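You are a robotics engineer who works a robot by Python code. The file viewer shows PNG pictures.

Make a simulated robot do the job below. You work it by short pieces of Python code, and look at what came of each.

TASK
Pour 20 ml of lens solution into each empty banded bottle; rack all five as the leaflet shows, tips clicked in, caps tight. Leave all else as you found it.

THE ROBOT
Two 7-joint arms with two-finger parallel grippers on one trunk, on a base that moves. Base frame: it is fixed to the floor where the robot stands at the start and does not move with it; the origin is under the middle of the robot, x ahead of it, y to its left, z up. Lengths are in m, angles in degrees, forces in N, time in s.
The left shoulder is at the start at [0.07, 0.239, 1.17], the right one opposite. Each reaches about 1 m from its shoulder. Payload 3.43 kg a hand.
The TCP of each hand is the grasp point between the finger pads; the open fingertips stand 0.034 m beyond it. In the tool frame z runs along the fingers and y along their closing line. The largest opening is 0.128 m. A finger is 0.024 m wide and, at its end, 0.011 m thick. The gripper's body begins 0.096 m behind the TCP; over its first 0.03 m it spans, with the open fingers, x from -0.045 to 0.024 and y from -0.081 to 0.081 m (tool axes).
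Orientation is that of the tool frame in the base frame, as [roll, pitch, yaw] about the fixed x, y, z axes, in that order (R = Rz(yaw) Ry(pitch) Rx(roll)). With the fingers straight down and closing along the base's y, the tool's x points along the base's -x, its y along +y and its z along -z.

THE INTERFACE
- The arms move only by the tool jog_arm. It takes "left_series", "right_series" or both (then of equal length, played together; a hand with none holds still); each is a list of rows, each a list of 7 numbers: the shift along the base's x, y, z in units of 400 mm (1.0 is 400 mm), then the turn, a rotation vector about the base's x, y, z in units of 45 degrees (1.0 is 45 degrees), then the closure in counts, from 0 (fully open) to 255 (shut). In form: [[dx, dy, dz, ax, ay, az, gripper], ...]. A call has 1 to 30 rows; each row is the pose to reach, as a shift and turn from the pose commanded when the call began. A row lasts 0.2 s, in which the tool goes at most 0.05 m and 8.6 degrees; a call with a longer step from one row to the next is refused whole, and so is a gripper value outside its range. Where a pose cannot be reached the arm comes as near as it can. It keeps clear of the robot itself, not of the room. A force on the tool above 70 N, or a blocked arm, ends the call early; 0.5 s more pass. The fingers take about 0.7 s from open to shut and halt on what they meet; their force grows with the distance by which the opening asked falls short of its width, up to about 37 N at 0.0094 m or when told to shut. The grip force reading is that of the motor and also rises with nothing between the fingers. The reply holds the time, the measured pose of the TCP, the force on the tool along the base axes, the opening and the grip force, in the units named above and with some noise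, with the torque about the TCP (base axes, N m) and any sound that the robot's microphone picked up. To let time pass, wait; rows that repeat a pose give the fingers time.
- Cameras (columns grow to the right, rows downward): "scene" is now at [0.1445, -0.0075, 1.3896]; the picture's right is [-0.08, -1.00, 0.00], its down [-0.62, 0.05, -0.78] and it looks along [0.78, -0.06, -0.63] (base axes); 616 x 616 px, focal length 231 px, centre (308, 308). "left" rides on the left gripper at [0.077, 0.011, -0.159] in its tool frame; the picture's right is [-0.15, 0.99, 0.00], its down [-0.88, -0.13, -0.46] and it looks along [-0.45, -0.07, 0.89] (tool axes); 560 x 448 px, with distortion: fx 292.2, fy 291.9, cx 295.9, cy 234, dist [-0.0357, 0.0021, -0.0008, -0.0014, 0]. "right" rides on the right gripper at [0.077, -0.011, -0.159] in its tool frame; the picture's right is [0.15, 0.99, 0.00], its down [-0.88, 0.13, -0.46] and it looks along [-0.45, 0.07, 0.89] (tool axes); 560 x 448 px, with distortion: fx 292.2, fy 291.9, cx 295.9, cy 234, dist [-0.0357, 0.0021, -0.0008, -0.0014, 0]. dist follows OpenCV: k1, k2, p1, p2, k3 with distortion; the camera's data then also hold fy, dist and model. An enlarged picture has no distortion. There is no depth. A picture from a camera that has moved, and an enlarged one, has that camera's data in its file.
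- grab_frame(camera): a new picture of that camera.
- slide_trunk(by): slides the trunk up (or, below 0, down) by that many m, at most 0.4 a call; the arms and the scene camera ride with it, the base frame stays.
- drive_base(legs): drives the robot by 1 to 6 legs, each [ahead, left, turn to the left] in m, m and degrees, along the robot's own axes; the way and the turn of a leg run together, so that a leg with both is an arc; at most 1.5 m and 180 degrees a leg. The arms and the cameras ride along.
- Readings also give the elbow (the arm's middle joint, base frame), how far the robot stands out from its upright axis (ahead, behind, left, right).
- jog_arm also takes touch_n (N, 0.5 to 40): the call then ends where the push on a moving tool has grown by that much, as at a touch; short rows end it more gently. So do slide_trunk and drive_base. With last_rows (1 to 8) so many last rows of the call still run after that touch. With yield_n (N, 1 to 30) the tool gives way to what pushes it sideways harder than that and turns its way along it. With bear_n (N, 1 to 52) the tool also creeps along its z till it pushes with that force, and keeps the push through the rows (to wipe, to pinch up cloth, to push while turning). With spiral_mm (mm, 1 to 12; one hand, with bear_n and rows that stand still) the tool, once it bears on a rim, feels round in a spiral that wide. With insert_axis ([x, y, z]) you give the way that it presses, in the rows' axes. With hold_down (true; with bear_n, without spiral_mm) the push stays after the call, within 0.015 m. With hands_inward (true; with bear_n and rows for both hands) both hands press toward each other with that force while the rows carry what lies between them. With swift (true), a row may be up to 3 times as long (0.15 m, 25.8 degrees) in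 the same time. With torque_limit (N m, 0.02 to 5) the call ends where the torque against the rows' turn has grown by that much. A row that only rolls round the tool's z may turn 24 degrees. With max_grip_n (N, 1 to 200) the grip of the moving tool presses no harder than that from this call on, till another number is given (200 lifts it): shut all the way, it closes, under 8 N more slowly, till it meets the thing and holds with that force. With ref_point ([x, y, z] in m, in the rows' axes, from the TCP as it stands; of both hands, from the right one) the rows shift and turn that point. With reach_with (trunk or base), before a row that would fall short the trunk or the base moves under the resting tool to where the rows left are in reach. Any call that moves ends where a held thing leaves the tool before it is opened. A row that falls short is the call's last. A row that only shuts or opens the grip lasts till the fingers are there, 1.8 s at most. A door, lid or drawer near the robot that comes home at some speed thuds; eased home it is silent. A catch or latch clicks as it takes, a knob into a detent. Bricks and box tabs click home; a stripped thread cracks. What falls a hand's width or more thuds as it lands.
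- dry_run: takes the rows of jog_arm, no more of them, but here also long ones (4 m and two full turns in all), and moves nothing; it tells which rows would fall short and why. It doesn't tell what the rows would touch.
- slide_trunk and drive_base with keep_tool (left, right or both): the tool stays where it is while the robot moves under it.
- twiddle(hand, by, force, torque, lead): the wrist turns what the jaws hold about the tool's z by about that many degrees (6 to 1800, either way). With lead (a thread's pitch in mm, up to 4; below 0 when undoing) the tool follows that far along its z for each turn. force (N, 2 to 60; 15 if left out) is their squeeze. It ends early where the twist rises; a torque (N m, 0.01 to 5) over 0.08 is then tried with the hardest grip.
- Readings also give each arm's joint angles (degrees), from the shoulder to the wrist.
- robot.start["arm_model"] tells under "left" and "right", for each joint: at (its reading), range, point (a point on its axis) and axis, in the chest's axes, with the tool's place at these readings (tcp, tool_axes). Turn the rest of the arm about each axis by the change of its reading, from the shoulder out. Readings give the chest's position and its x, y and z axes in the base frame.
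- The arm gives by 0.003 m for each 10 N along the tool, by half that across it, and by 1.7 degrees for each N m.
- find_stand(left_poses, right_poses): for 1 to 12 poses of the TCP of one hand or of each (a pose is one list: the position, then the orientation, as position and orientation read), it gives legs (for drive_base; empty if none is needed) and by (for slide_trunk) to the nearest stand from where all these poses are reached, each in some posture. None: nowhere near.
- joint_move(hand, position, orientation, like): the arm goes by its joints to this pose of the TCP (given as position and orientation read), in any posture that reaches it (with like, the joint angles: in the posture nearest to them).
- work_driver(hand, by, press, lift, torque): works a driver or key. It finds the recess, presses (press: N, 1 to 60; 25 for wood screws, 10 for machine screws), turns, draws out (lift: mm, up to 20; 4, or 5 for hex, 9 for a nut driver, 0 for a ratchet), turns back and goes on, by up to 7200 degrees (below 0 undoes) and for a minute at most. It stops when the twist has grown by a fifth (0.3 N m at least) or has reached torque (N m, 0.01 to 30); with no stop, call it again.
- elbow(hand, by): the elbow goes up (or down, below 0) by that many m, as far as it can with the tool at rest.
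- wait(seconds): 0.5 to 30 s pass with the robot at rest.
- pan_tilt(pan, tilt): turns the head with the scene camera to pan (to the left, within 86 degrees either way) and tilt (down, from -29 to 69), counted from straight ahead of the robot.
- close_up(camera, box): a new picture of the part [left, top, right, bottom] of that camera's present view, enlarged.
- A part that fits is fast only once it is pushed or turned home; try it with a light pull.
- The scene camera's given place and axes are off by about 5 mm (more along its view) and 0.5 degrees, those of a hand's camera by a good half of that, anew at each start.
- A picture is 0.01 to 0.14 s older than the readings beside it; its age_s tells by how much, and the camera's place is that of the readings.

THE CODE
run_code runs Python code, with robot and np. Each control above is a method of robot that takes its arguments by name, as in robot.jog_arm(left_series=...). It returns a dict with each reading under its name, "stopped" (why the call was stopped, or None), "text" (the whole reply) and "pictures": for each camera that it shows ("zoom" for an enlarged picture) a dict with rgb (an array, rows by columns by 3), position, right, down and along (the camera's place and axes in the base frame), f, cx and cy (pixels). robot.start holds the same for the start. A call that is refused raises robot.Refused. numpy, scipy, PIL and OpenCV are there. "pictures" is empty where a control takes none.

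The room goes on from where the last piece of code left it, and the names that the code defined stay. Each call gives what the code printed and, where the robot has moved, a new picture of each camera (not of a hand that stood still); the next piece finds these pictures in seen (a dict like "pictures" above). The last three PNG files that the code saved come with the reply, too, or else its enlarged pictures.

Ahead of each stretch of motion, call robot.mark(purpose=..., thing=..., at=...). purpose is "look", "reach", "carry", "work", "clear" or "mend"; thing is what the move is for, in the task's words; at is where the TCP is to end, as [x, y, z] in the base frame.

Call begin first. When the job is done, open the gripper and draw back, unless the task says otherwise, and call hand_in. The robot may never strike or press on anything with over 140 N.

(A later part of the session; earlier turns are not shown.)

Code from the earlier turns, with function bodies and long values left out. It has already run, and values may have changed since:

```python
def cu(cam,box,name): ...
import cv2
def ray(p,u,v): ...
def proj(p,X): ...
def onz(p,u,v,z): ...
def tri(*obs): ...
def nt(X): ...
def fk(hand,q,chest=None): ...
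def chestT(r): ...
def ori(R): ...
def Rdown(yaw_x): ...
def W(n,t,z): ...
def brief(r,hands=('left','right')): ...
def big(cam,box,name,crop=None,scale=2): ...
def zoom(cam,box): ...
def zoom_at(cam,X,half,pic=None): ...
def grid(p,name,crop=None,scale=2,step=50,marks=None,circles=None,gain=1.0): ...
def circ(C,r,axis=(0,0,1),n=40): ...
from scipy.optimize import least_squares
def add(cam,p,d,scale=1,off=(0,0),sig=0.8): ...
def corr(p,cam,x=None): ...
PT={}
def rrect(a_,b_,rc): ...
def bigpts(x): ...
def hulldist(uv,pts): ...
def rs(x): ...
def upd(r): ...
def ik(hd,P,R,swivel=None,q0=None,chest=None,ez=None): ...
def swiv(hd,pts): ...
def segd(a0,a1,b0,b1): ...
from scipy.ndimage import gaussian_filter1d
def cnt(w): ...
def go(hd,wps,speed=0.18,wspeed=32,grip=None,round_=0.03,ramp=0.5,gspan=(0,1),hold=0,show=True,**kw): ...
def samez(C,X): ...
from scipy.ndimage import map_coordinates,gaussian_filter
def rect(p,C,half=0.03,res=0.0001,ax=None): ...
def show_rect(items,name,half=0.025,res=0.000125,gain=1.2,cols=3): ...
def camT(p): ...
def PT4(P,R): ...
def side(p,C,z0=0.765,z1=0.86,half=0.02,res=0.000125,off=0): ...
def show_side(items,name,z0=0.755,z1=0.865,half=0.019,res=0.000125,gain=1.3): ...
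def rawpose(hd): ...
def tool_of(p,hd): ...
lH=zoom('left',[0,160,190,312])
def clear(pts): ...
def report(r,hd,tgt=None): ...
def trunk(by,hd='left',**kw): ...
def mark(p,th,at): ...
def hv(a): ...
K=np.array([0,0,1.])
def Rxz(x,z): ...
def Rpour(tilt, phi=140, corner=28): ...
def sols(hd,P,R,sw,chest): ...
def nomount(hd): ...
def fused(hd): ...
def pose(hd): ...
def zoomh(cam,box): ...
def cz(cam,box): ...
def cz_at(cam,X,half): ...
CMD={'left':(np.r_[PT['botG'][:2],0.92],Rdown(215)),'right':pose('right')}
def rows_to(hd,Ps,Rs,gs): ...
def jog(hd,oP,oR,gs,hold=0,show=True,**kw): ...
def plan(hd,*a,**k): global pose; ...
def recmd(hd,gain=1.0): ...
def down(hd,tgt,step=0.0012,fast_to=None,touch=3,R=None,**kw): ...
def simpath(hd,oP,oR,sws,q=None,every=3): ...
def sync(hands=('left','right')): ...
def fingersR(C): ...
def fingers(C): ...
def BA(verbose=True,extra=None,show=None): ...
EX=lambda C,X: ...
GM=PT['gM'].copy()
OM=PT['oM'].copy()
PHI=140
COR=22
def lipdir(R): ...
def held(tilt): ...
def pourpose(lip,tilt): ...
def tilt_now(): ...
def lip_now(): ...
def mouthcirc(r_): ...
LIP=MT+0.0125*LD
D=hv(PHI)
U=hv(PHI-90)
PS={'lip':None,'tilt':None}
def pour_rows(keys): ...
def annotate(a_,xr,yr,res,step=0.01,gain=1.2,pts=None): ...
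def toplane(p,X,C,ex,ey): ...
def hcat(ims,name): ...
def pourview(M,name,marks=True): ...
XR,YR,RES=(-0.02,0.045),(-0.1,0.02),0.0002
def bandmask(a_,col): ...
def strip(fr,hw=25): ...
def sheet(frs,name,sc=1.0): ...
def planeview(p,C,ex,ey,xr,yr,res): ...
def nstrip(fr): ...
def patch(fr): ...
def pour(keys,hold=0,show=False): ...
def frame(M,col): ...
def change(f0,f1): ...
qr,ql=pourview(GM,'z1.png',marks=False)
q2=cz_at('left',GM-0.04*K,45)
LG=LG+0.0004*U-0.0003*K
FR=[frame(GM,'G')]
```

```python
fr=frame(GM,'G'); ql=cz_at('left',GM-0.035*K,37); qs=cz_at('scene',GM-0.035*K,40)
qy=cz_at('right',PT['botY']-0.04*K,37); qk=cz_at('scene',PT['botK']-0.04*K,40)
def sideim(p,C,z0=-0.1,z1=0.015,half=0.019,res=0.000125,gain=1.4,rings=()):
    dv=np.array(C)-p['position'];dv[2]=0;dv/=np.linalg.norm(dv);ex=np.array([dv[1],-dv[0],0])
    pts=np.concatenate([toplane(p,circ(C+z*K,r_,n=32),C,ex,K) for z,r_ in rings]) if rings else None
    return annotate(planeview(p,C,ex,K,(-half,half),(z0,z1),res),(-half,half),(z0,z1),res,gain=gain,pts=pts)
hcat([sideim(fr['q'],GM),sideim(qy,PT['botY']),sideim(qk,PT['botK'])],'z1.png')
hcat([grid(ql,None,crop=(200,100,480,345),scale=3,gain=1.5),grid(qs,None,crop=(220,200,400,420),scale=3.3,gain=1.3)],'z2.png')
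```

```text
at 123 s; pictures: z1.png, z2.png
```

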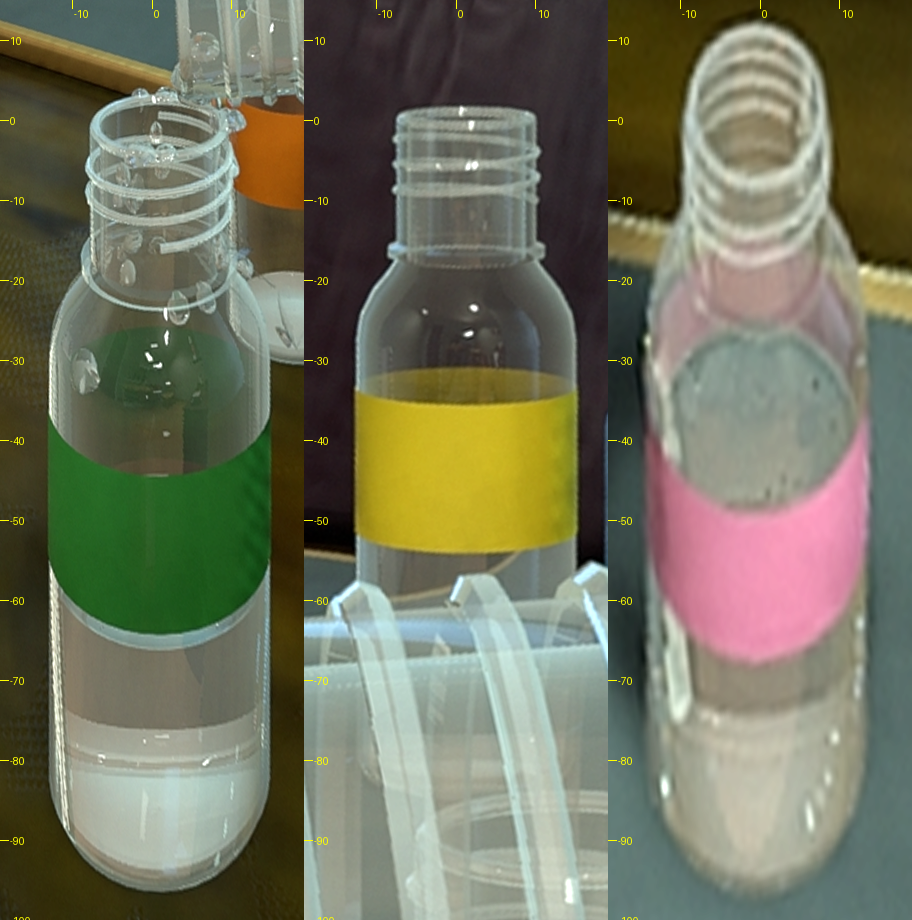

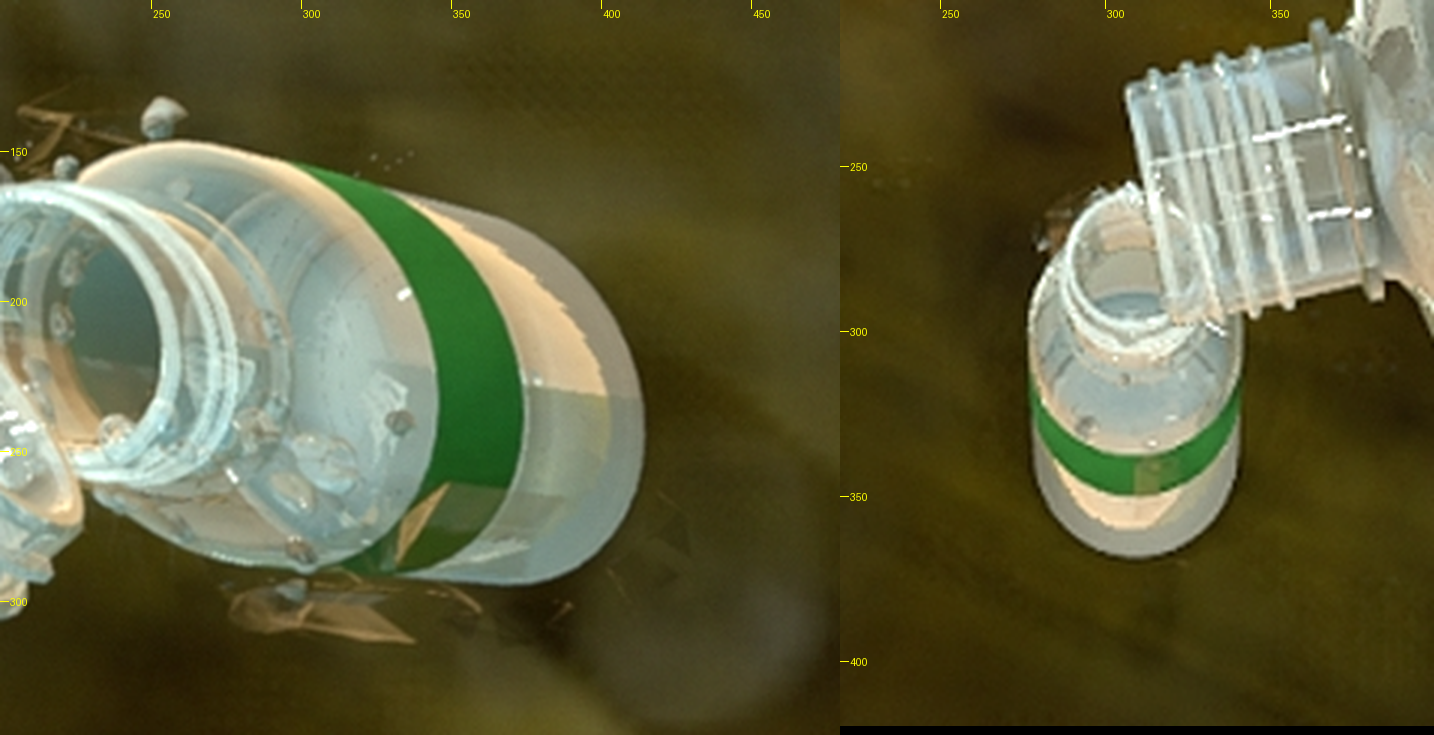

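```python
def prof(fr,hw=20):
    x=int(round(fr['xc'])); y=int(fr['top']); return np.median(fr['a'][y-90:y,x-hw:x+hw].astype(float).mean(2),axis=1)[::-1]
def risen(fr,b):
    d_=gaussian_filter1d(prof(fr)-prof(b),1.0); d_=d_-np.median(d_[70:]); idx=np.where(d_[2:65]>9)[0]
    return 0 if len(idx)<3 else (idx.max()+3)*RES*1000
base=fr
LG=LG+0.0012*D-0.0003*K
r=pour([(LG,95.7,5)],hold=1); FR=[frame(GM,'G')]; t0=r['t']
for i in range(8):
    r=upd(robot.wait(seconds=0.5)); fr=frame(GM,'G'); FR.append(fr); h_=risen(fr,base); print(r['t'],round(fr['tilt'],2),fr['lip'].round(1),h_)
    if h_>5.0: break
r=pour([(LG,93.2,3)],hold=2); FR.append(frame(GM,'G'))
sheet(FR[-5:],'z1.png')
r=upd(robot.wait(seconds=1.5)); fr=frame(GM,'G'); hcat([sideim(fr['q'],GM)],'z2.png')
```

```text
125.2 95.8 [-1.9  1.6  3.3] 0
125.8 95.8 [-2.   1.6  3.3] 1.2000000000000002
126.5 95.8 [-2.   1.6  3.3] 13.000000000000002
at 130 s; pictures: scene, z1.png, z2.png
```

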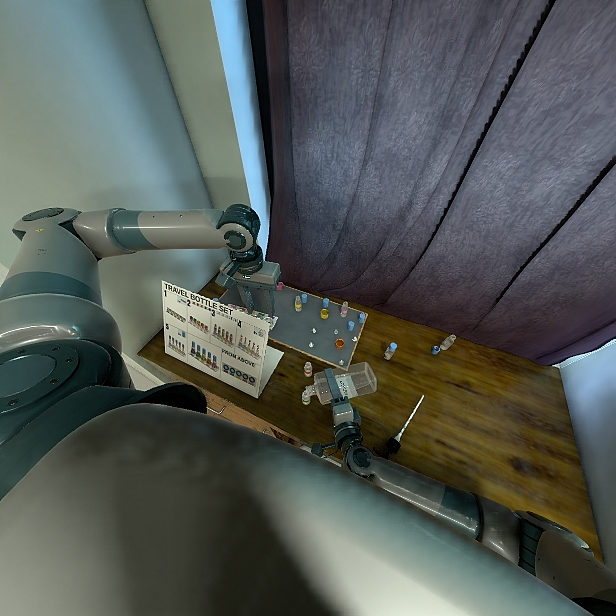

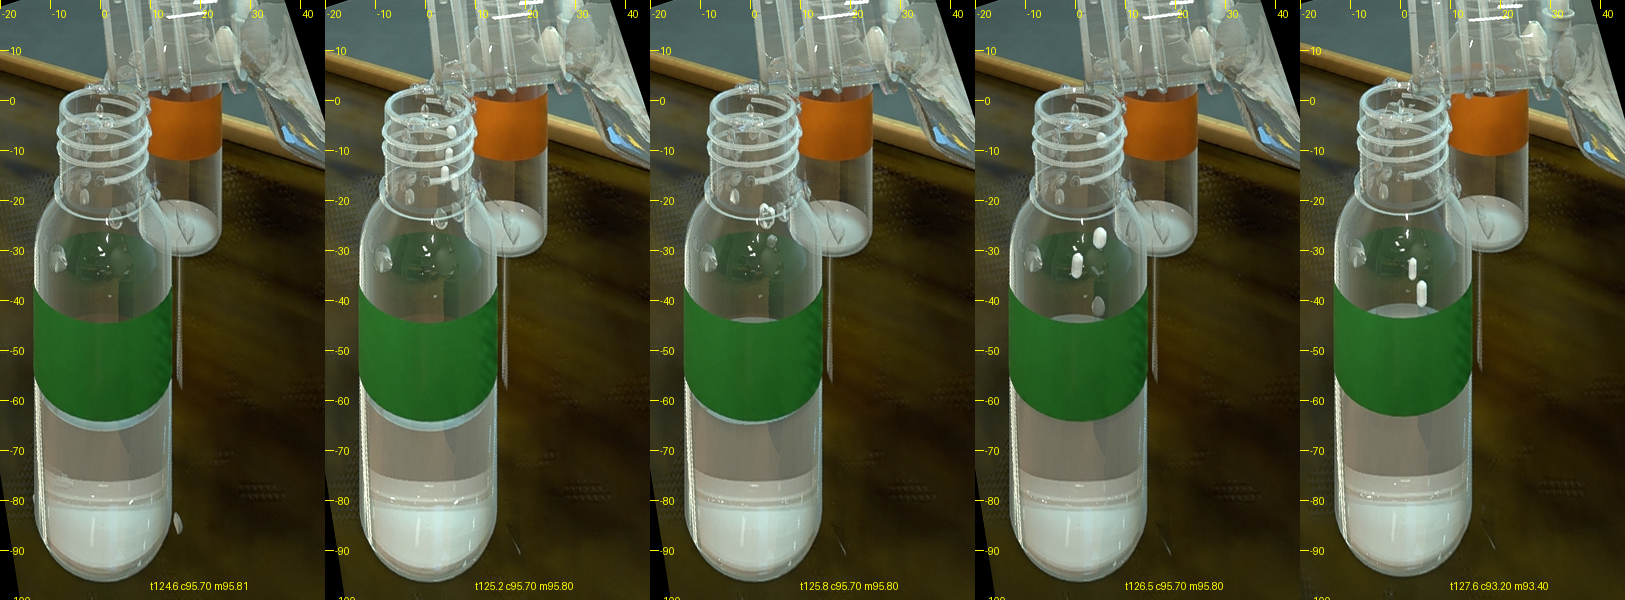

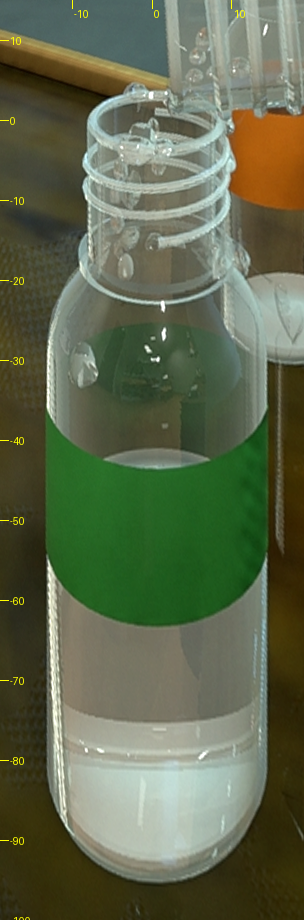

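```python
def risen(fr,b,show=False):
    x=int(round(fr['xc'])); y=int(fr['top']); A=fr['a'][y-80:y,x-12:x+13].astype(float).mean(2)[::-1]
    p_=gaussian_filter1d(np.median(A,axis=1),0.8); x0=int(round(b['xc'])); y0=int(b['top'])
    p0=gaussian_filter1d(np.median(b['a'][y0-80:y0,x0-12:x0+13].astype(float).mean(2)[::-1],axis=1),0.8)
    d_=p_/p_[62:].mean()-p0/p0[62:].mean(); on=d_>0.14; i=3
    while i<70 and on[i:i+3].any(): i+=1
    if show: print(d_.round(2))
    return i*RES*1000
print([risen(x,base) for x in FR],risen(fr,base,True))
LG=LG+0.001*D-0.0007*U
r=pour([(LG,95.75,5)],hold=1); FR=[frame(GM,'G')]; t0=r['t']
for i in range(8):
    r=upd(robot.wait(seconds=0.5)); fr=frame(GM,'G'); FR.append(fr); h_=risen(fr,base); print(r['t'],round(fr['tilt'],2),fr['lip'].round(1),h_)
    if h_>6.6: break
r=pour([(LG,93.0,3)],hold=2); FR.append(frame(GM,'G'))
sheet(FR[-5:],'z1.png')
r=upd(robot.wait(seconds=1.0)); fr=frame(GM,'G'); print(risen(fr,base)); hcat([sideim(fr['q'],GM)],'z2.png')
```

```text
[ 0.29  0.63  0.9   0.93  0.82  0.68  0.58  0.52  0.52  0.56  0.6   0.64  0.59  0.31  0.05 -0.02 -0.02 -0.02 -0.03 -0.03 -0.02 -0.02 -0.03 -0.03
 -0.02 -0.02 -0.01 -0.01 -0.01 -0.    0.   -0.   -0.01 -0.01 -0.01 -0.   -0.   -0.01 -0.01 -0.01 -0.01 -0.02 -0.03 -0.03 -0.02 -0.01 -0.    0.
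 -0.01  0.    0.02  0.03  0.04 -0.01 -0.03 -0.03 -0.01  0.03  0.02 -0.01 -0.02 -0.03 -0.04 -0.04 -0.03 -0.02  0.02  0.05  0.02 -0.02 -0.04 -0.03
 -0.01  0.01  0.02  0.02  0.03  0.03  0.02  0.  ]
[0.6000000000000001, 0.6000000000000001, 1.4, 1.8000000000000003, 3.2] 2.8
131.6 96.08 [-0.6 -0.2  2.2] 3.2
132.3 96.09 [-0.6 -0.2  2.4] 3.4000000000000004
132.9 96.09 [-0.7 -0.2  2.4] 4.4
133.5 96.09 [-0.7 -0.3  2.4] 10.6
6.4
at 137 s; pictures: scene, z1.png, z2.png
```

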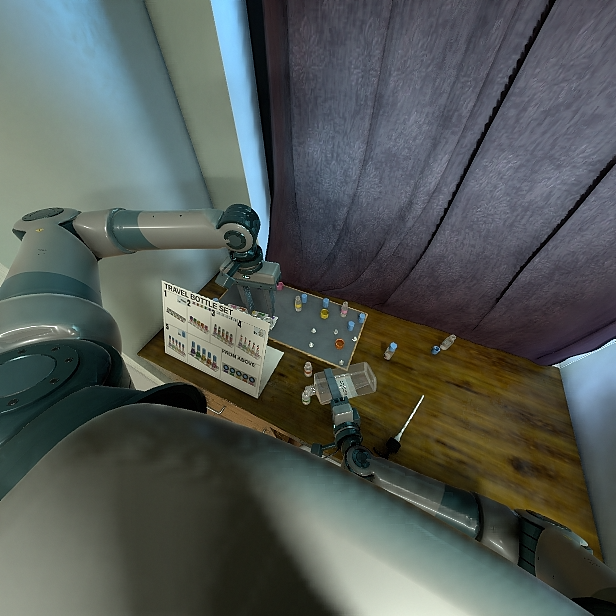

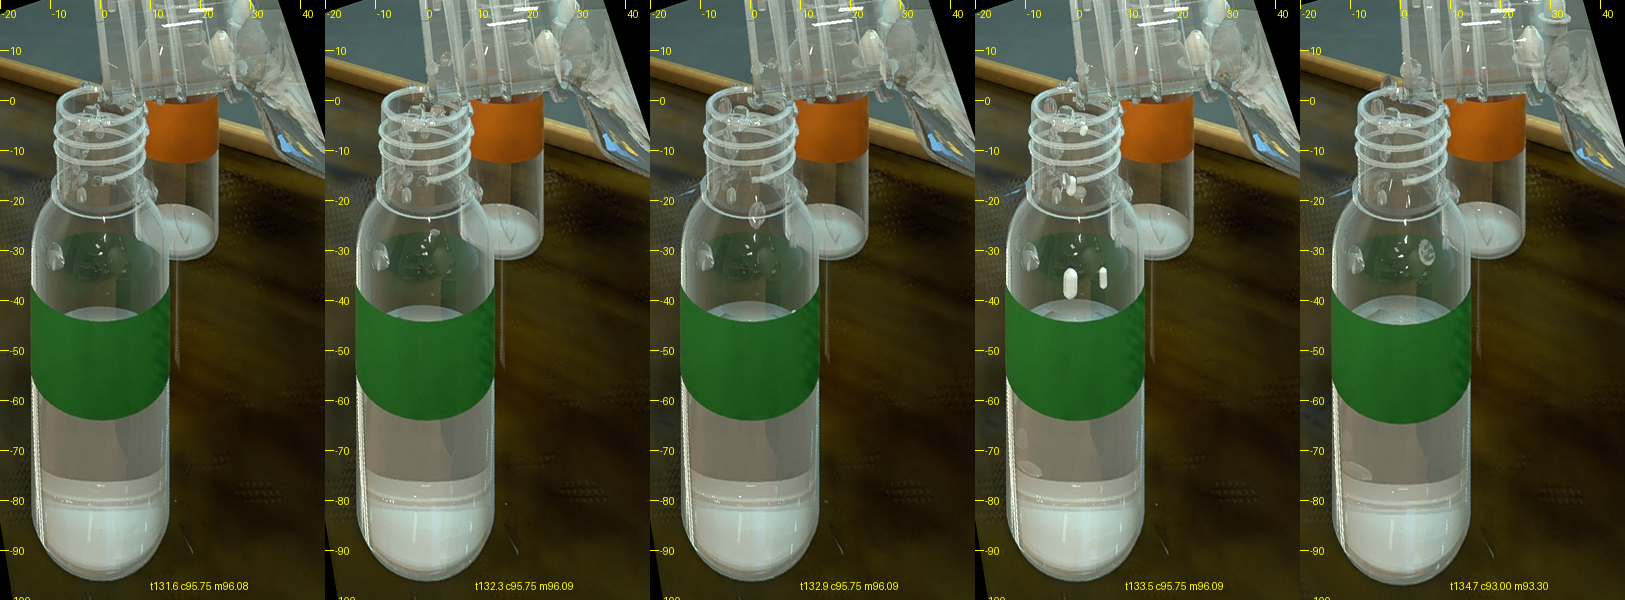

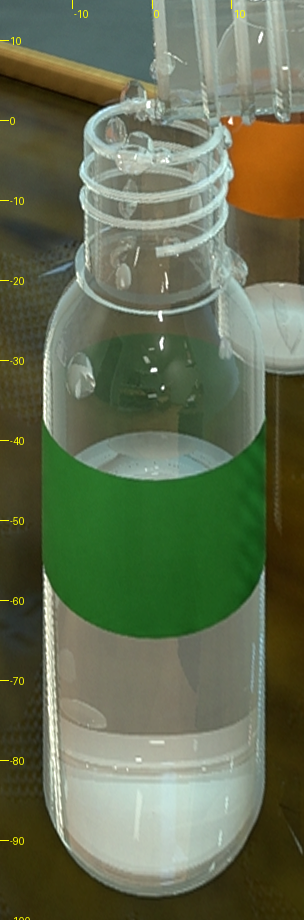

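```python
def fitcirc(p,groups,C0,free_xy=True):
    """groups: list of (pixel list, z0, r0, fix_z, fix_r); common axis"""
    def unpack(x): return x[:2],[(x[2+2*i],x[3+2*i]) for i in range(len(groups))]
    def res(x):
        c,zr=unpack(x); r=[]
        for (pts,z0,r0,fz,fr_),(z,rad) in zip(groups,zr):
            r+=[(np.linalg.norm(onz(p,u,v,z)[:2]-c)-rad)/0.0001 for u,v in pts]+[(z-z0)/(0.00002 if fz else 0.02),(rad-r0)/(0.00002 if fr_ else 0.002)]
        return r
    x0=np.r_[C0[:2],np.ravel([(g[1],g[2]) for g in groups])]; s=least_squares(res,x0,x_scale=0.001); return unpack(s.x),np.sqrt(np.mean(s.fun**2))
cH=corr(lH,'left'); h2=lambda L:[((u+.5)/2-.5,(v+.5)/2-.5) for u,v in L]
zb=PT['botY'][2]
G=[(h2([(352,555),(372,520),(410,511),(470,530),(515,578),(523,615),(490,648),(440,643),(380,606)]),zb,0.0085,True,False),
(h2([(565,338),(600,332),(650,345),(700,375),(735,420),(747,465)]),zb-0.034,0.0138,False,False),
(h2([(640,287),(690,276),(740,290),(790,330),(815,385),(808,425)]),zb-0.052,0.0138,False,False),
(h2([(567,375),(578,410),(605,447),(650,478),(700,491),(735,485),(577,345)]),zb-0.044,0.0126,False,False)]
(c,zr),e_=fitcirc(cH,G,PT['botY']); print(c,[(round((z-zb)*1000,2),round(r_*1000,2)) for z,r_ in zr],e_)
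C=np.r_[c,0]
grid(cH,'z1.png',crop=(240,120,470,300),scale=4.5,gain=1.3,circles=[(C+z*K,r_) for z,r_ in zr[1:]])
for rl in(0.0124,0.0129):
  for dz in(-0.0085,-0.0098):
    y1=toplane(fr['q'],GM-0.0343*K-0.0138*U,GM,-D,K)[0,1]; y2=toplane(fr['q'],GM+(-0.0343+dz)*K+rl*U,GM,-D,K)[0,1]; print(rl,dz,(y2-y1)*1000)
```

```text
[0.9288 0.4232] [(np.float64(0.0), np.float64(8.32)), (np.float64(-33.29), np.float64(13.68)), (np.float64(-51.73), np.float64(13.42)), (np.float64(-43.05), np.float64(12.95))] 1.5886456809006477
0.0124 -0.0085 9.41401793922414
0.0124 -0.0098 8.211733690224655
0.0129 -0.0085 9.714252770070653
0.0129 -0.0098 8.515601495929781
at 137 s; pictures: z1.png
```

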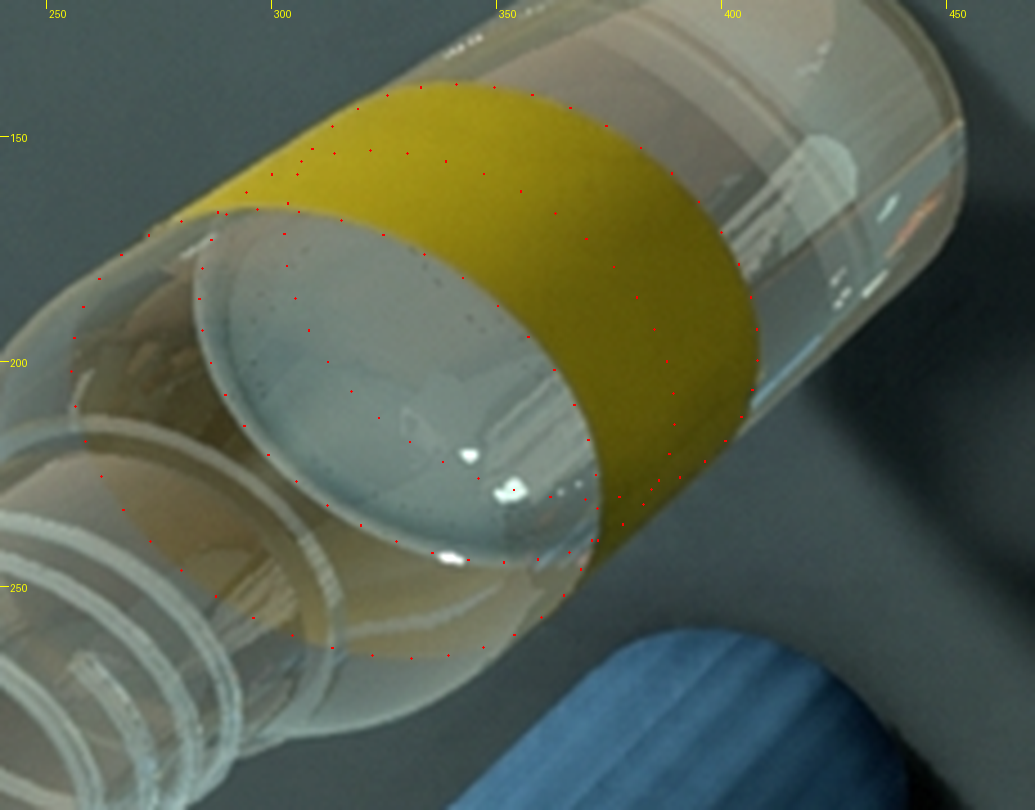

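```python
def risen(fr,b):
    out=[]
    for dx in(-16,0,16):
        x=int(round(fr['xc']))+dx; y=int(fr['top']); x0=int(round(b['xc']))+dx; y0=int(b['top'])
        p_=gaussian_filter1d(np.median(fr['a'][y-80:y,x-5:x+6].astype(float).mean(2)[::-1],axis=1),0.8)
        p0=gaussian_filter1d(np.median(b['a'][y0-80:y0,x0-5:x0+6].astype(float).mean(2)[::-1],axis=1),0.8)
        d_=p_/np.median(p_[55:])-p0/np.median(p0[55:]); on=d_>0.16; i=5
        while i<70 and on[i:i+4].any(): i+=1
        out.append(i*RES*1000+(0.3 if dx else 0)-0.3)
    return round(float(np.sort(out)[1] if np.ptp(out)<1.2 else min(out)),1)
print([risen(x,base) for x in FR],risen(fr,base))
LG=LG+0.0004*K
r=pour([(LG,95.8,5)],hold=1); FR=[frame(GM,'G')]; t0=r['t']
for i in range(6):
    r=upd(robot.wait(seconds=0.5)); fr=frame(GM,'G'); FR.append(fr); h_=risen(fr,base); print(r['t'],round(fr['tilt'],2),fr['lip'].round(1),h_)
    if h_>7.2: break
r=pour([(LG,92.0,4)],hold=2); FR.append(frame(GM,'G'))
sheet(FR[-5:],'z1.png')
r=upd(robot.wait(seconds=1.0)); fr=frame(GM,'G'); print(risen(fr,base)); hcat([sideim(fr['q'],GM)],'z2.png')
```

```text
[2.2, 3.0, 3.2, 4.1, 4.4, 5.8] 6.1
139.0 95.85 [-1.  -0.2  4.5] 5.3
139.7 95.85 [-1.1 -0.3  4.5] 5.4
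140.2 95.85 [-1.1 -0.3  4.4] 5.4
140.7 95.85 [-1.1 -0.3  4.4] 5.3
141.2 95.85 [-1.1 -0.3  4.4] 5.3
141.7 95.85 [-1.1 -0.3  4.4] 5.3
5.4
at 145 s; pictures: scene, z1.png, z2.png
```

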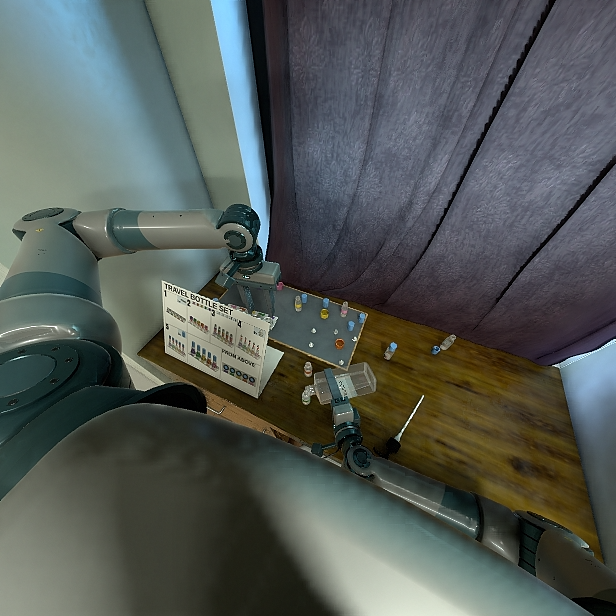

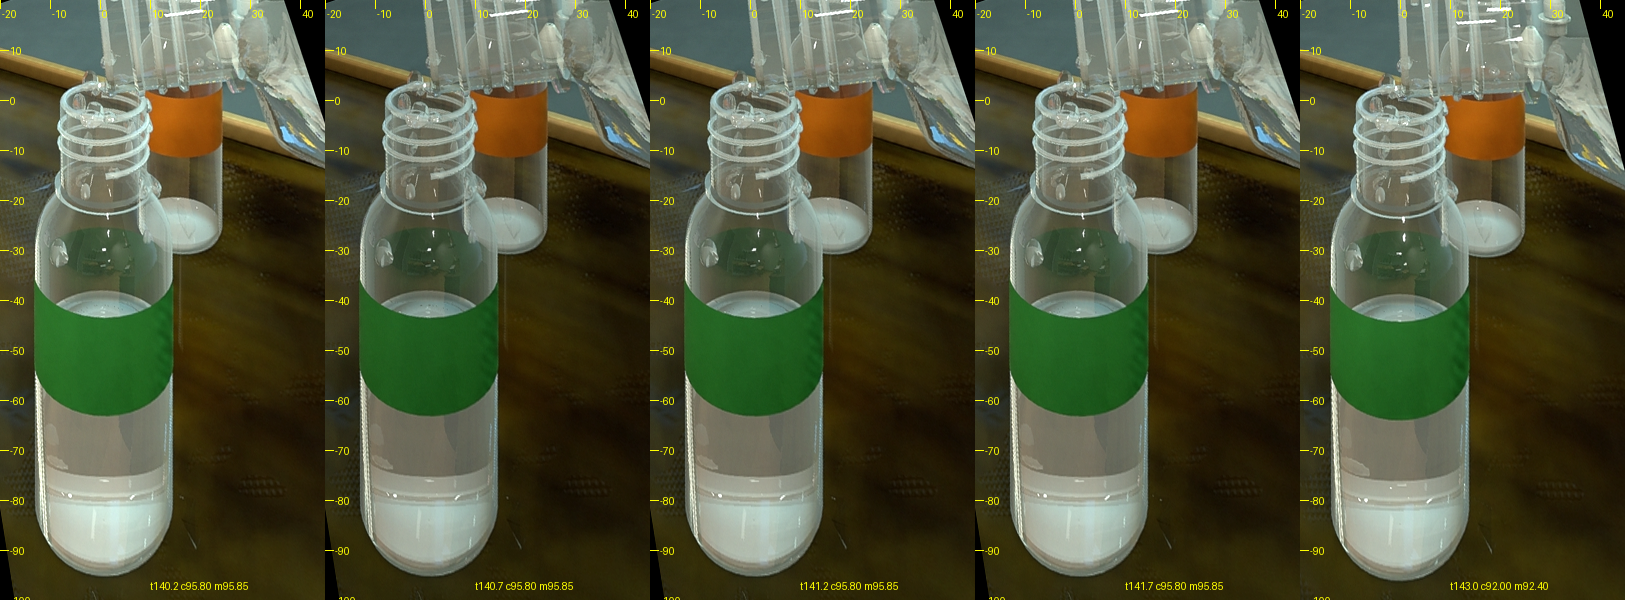

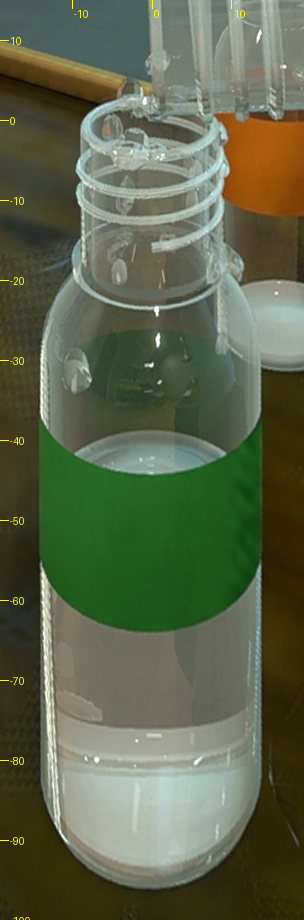

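```python
tl=96.1
r=pour([(LG,tl,5)],hold=1); FR=[frame(GM,'G')]; H=[risen(FR[0],base)]
for i in range(12):
    if i>=3 and i%3==0 and H[-1]-H[-4]<0.5: tl+=0.15; r=pour([(LG,tl,1)],hold=1)
    else: r=upd(robot.wait(seconds=0.5))
    fr=frame(GM,'G'); FR.append(fr); H.append(risen(fr,base)); print(r['t'],tl,round(fr['tilt'],2),fr['lip'].round(1),H[-1])
    if H[-1]>7.3: break
r=pour([(LG,92.0,4)],hold=2); FR.append(frame(GM,'G'))
sheet(FR[-5:],'z1.png')
r=upd(robot.wait(seconds=1.0)); fr=frame(GM,'G'); print(risen(fr,base)); hcat([sideim(fr['q'],GM)],'z2.png')
```

```text
146.9 96.1 96.12 [ 0.2 -0.8  5.4] 5.6
147.4 96.1 96.12 [ 0.2 -0.8  5.4] 5.5
147.9 96.1 96.12 [ 0.2 -0.8  5.4] 5.6
148.4 96.25 96.12 [ 0.1 -0.8  5.4] 5.5
148.9 96.25 96.12 [ 0.1 -0.8  5.4] 5.6
149.4 96.25 96.12 [ 0.2 -0.8  5.4] 5.6
149.9 96.4 96.12 [ 0.2 -0.8  5.4] 5.6
150.4 96.4 96.12 [ 0.2 -0.8  5.4] 5.6
150.9 96.4 96.12 [ 0.2 -0.8  5.4] 5.6
151.4 96.55000000000001 96.77 [-1.7 -0.5  3.8] 5.4
152.0 96.55000000000001 96.77 [-1.6 -0.7  3.6] 3.7
152.7 96.55000000000001 96.77 [-1.7 -0.6  3.6] 8.7
10.8
at 156 s; pictures: scene, z1.png, z2.png
```

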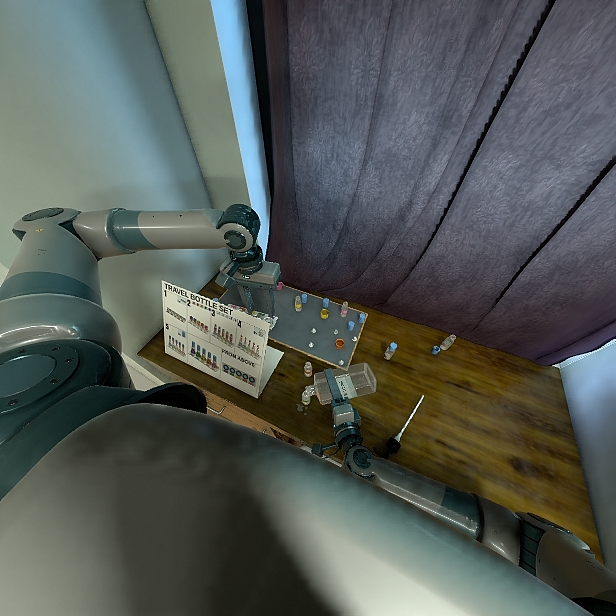

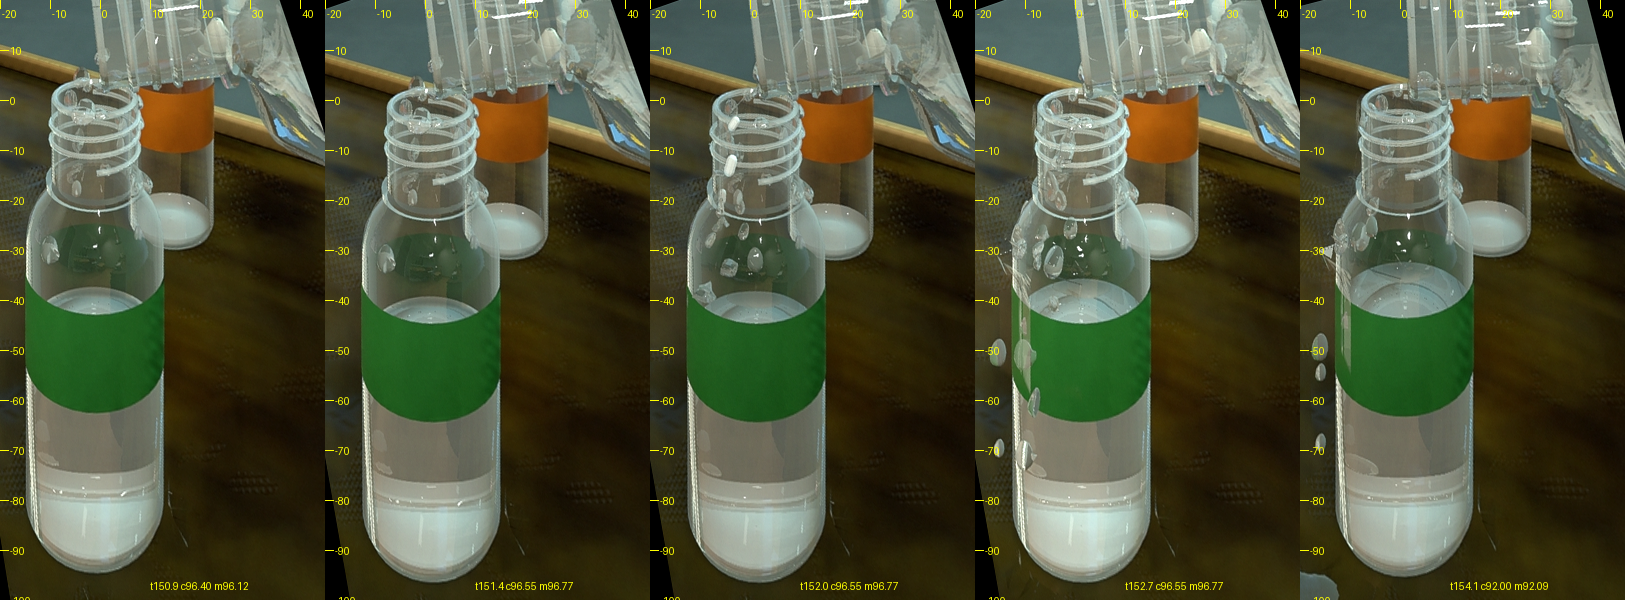

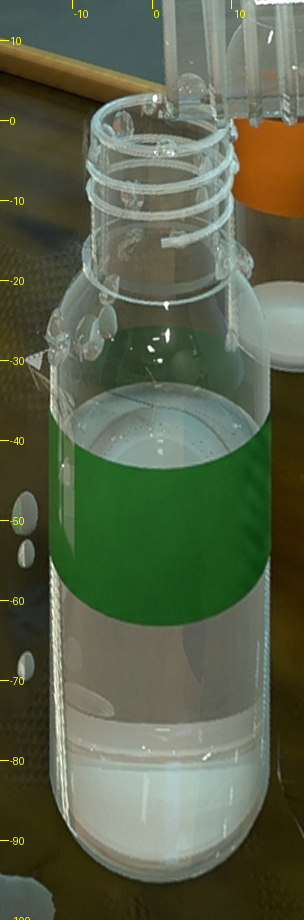

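```python
ql=cz_at('left',GM-0.083*K+0.01*D,50); qs=cz_at('scene',GM-0.083*K+0.01*D,40); qr=cz('right',[60,0,260,160])
C0=GM-0.083*K
hcat([annotate(planeview(q_,C0,-D,U,(-0.07,0.05),(-0.06,0.06),0.0002),(-0.07,0.05),(-0.06,0.06),0.0002,gain=1.6) for q_ in(ql,qs)],'z1.png')
grid(qr,'z2.png',scale=2,gain=1.5)
```

```text
at 156 s; pictures: z1.png, z2.png
```

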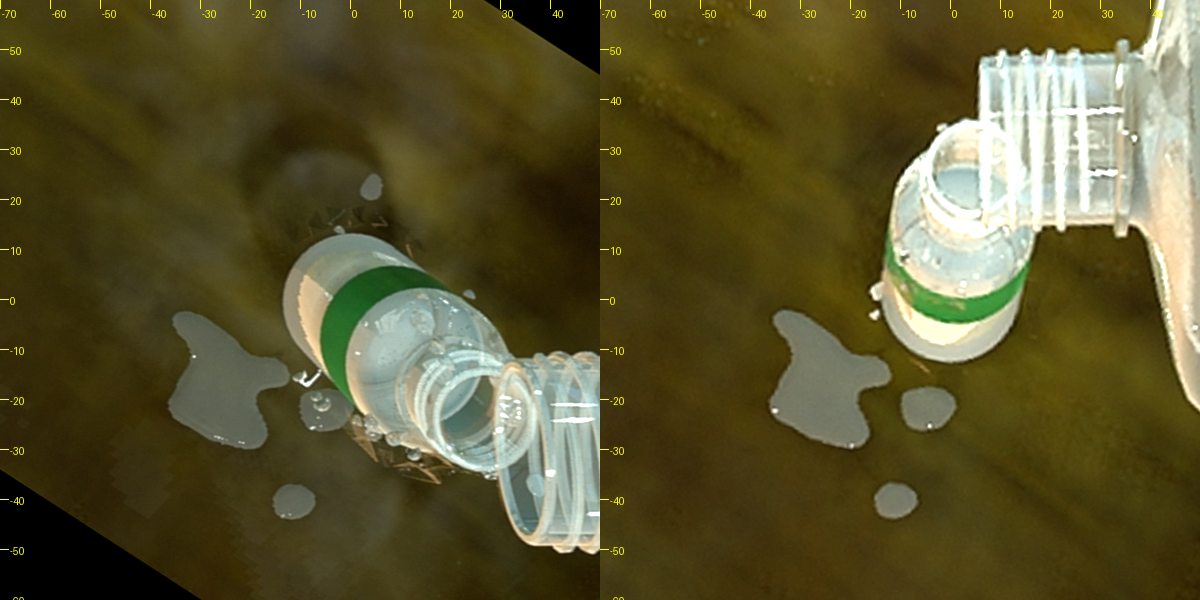

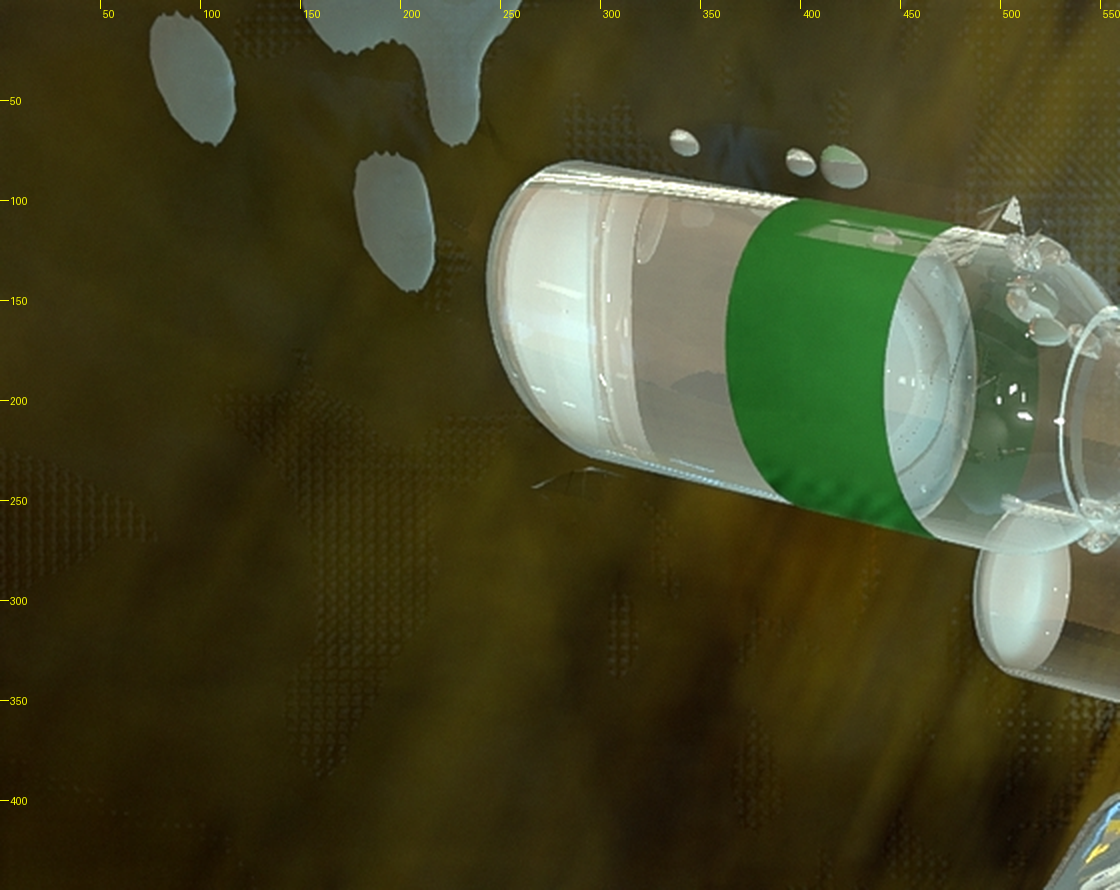

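```python
def imrot(f0,f1):
    A=cv2.cvtColor(f0['q']['rgb'],cv2.COLOR_RGB2GRAY).astype(np.float32);B=cv2.cvtColor(f1['q']['rgb'],cv2.COLOR_RGB2GRAY).astype(np.float32)
    m=np.zeros(A.shape,np.uint8); m[5:440,10:380]=255; Wm=np.eye(2,3,dtype=np.float32)
    _,Wm=cv2.findTransformECC(gaussian_filter(A,1.5),gaussian_filter(B,1.5),Wm,cv2.MOTION_EUCLIDEAN,(3,60,1e-6),m,3)
    return round(float(np.degrees(np.arcsin(Wm[1,0]))),3),(Wm@np.array([400,200,1])-[400,200]).round(1)
for fr_ in FR[1:-1]: print(fr_['t'],round(fr_['cmd'],2),round(fr_['tilt'],2),imrot(FR[0],fr_))
```

```text
146.9 96.1 96.12 (0.042, array([-0.6, -0.7]))
147.4 96.1 96.12 (0.05, array([-0.4, -0.7]))
147.9 96.1 96.12 (0.063, array([-0.2, -0.8]))
148.4 96.25 96.12 (0.067, array([-0.2, -0.9]))
148.9 96.25 96.12 (0.067, array([-0.2, -0.8]))
149.4 96.25 96.12 (0.066, array([-0.3, -0.8]))
149.9 96.4 96.12 (0.057, array([-0.3, -0.8]))
150.4 96.4 96.12 (0.063, array([-0.3, -0.8]))
150.9 96.4 96.12 (0.063, array([-0.3, -0.8]))
151.4 96.55 96.77 (0.492, array([-3.4, -1.5]))
152.0 96.55 96.77 (0.56, array([-2.3, -0.6]))
152.7 96.55 96.77 (0.523, array([-2.1, -1. ]))
at 156 s; pictures: none, as the robot has not moved
```

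```python
mark('carry','lens solution bottle, over the orange bottle',pourpose(OM+0.008*K-0.002*D,92)[0])
l0=LG
oP,oR,gs=plan('right',[(pourpose(l0+0.014*K-0.004*D,89)[0],None),(pourpose(OM+0.018*K-0.004*D-0.05*U,89)[0],Rpour(89,PHI,COR)),(pourpose(OM+0.016*K-0.003*D,89)[0],None),pourpose(OM+0.008*K-0.002*D,90)],speed=0.04,round_=0.008,ramp=0.8)
print(len(oP)); r=jog('right',oP,oR,gs,hold=2); PS['tilt']=90.0
l=lip_now()-OM; print(tilt_now(),l@D,l@U,l[2])
qr,ql=pourview(OM,'z1.png')
```

```text
19
t=159.8 right P=[0.7883 0.1567 0.8624] nt=[ 0.802  -0.0527  0.8624] ori=[112.15   0.08 140.34] F=[0.5, 0.2, -1.2] T=[0.04, 0.09, -0.01] w=0.0629 g=26.3 err=[-0.6  1.4 -1.8]
    q=[28.1, 20.5, -90.6, 104.8, 141.7, 52.8, -10.6] swivel=53 elbow=[ 0.589  -0.511   1.0143] clear=0.285 chestz=1.3771 stopped=None 
90.0772848587099 -0.0006917622709712782 0.00018507220090741038 0.006078986794736285
at 160 s; pictures: scene, right, z1.png
```

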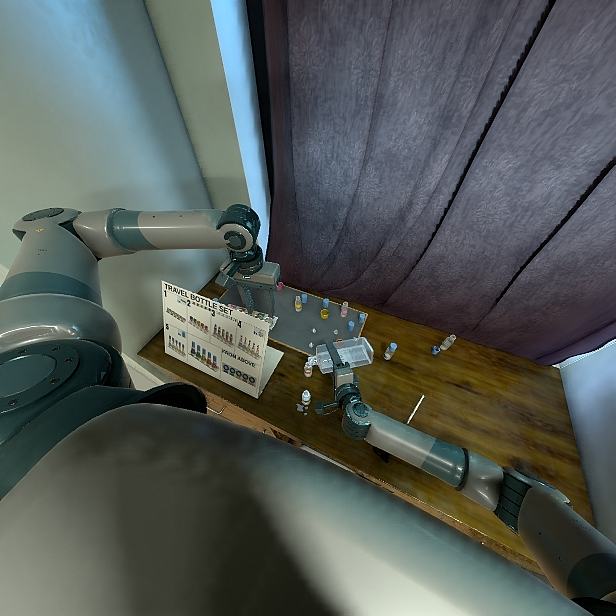

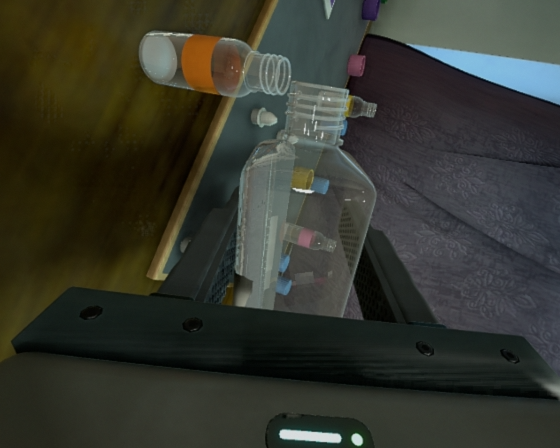

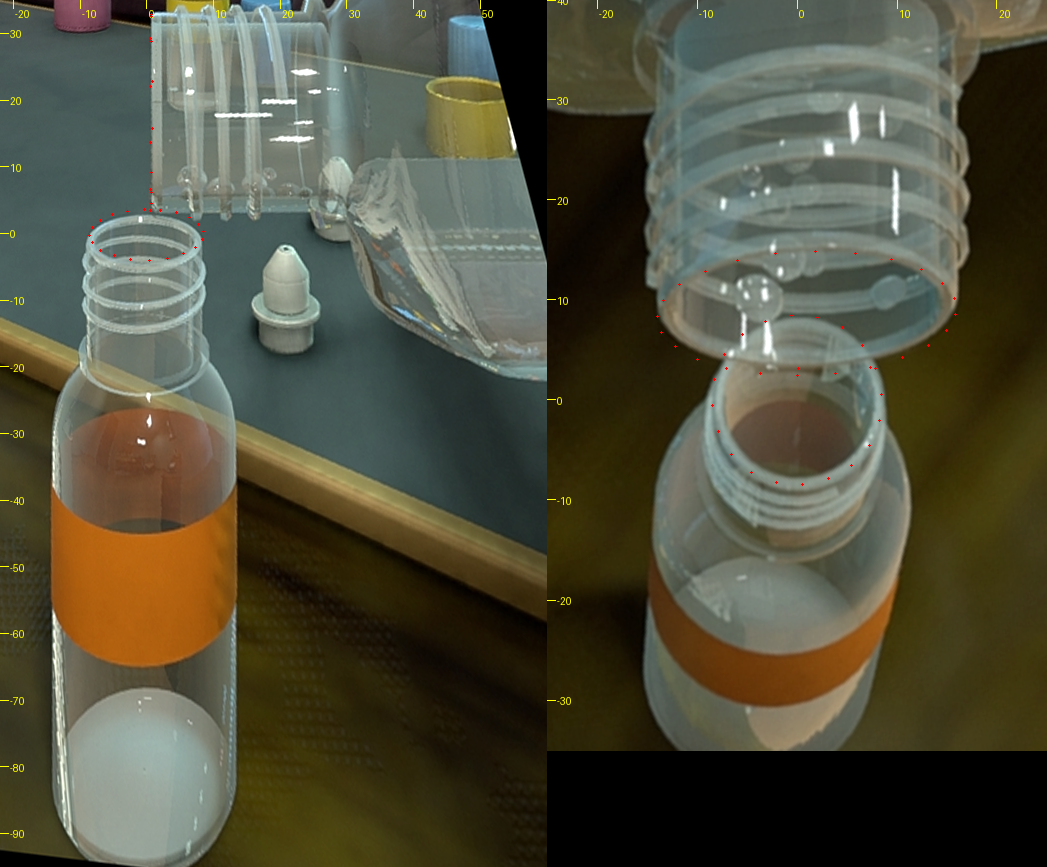

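```python
LO=OM+0.0044*K-0.0024*D
r=pour([(LO,95.4,5)],hold=3,show=True)
l=lip_now()-OM; print(tilt_now(),l@D,l@U,l[2])
qr,ql=pourview(OM,'z1.png')
base=frame(OM,'O'); print(base['xc'],base['top'],base['bot'])
```

```text
t=161.8 right P=[0.788  0.1567 0.8662] nt=[ 0.8017 -0.0526  0.8662] ori=[112.16   5.42 140.39] F=[-0.3, 0.1, -0.7] T=[0.02, 0.01, -0.03] w=0.0629 g=25.7 err=[ 0.1  0.6 -1.7]
    q=[28.6, 19.7, -91.8, 105.3, 141.3, 56.3, -15.1] swivel=53 elbow=[ 0.5923 -0.5053  1.0142] clear=0.28 chestz=1.3771 stopped=None 
95.41609283920808 -0.002076018214667911 -3.517872279509317e-05 0.0026473764845831305
103.5 325 425
at 162 s; pictures: scene, right, z1.png
```

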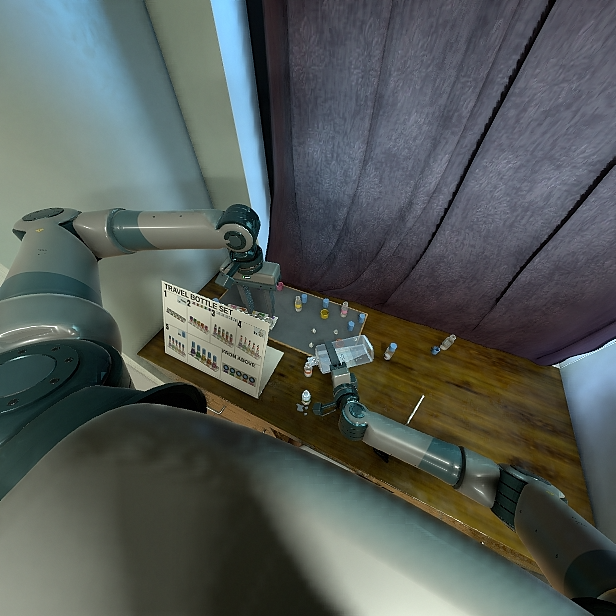

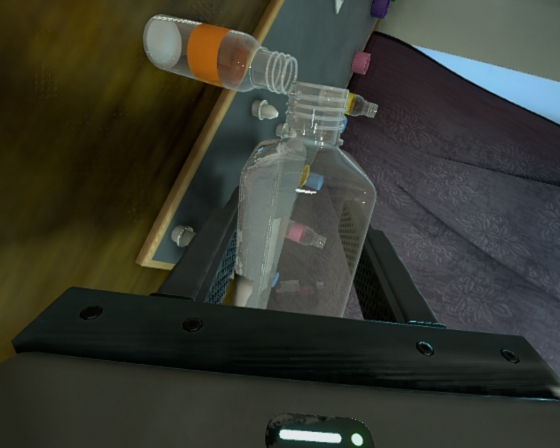

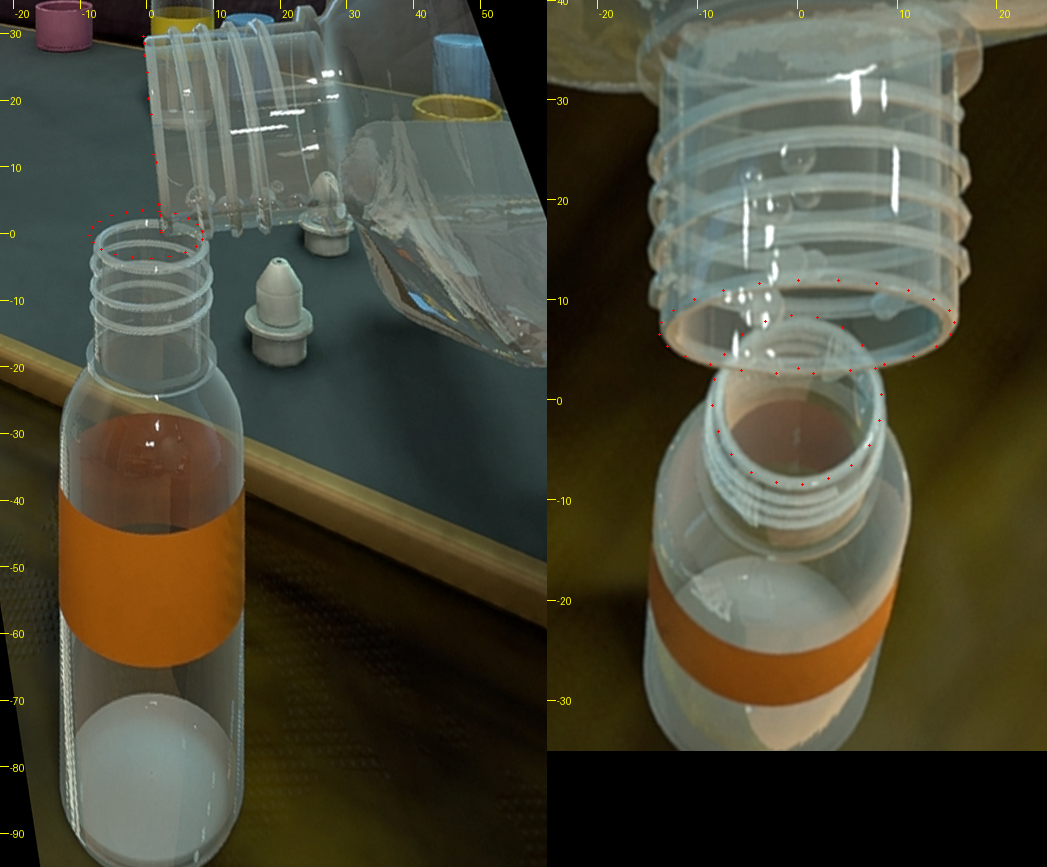

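```python
SG=[1]
def fine(lip,tilt,hold=2):
    SG[0]*=-1; R=Rpour(tilt,PHI+0.3*SG[0],COR); P=lip-R@LIP; n=1+hold
    r=upd(robot.jog_arm(right_series=rows_to('right',[P]*n,[R]*n,[255]*n))); CMD['right']=(P,R); PS['tilt']=tilt; return r
mark('work','pour lens solution into the orange bottle',pourpose(LO,97)[0])
FR=[base]
for tl in np.arange(95.8,96.9,0.2):
    r=fine(LO,float(tl),hold=4); fr=frame(OM,'O'); c1=change(FR[-1],fr); c0=change(base,fr); print(round(tl,2),round(fr['tilt'],2),r['t'],np.round(c1,2),np.round(c0,2),fr['lip'].round(1),imrot(base,fr)[0]); FR.append(fr)
    if max(c1)>5 or max(c0)>6: break
sheet(FR[-5:],'z1.png')
```

```text
95.8 95.92 163.4 [1.91 6.38] [1.91 6.38] [-2.1  0.1  2.9] 0.284
at 163 s; pictures: scene, z1.png
```

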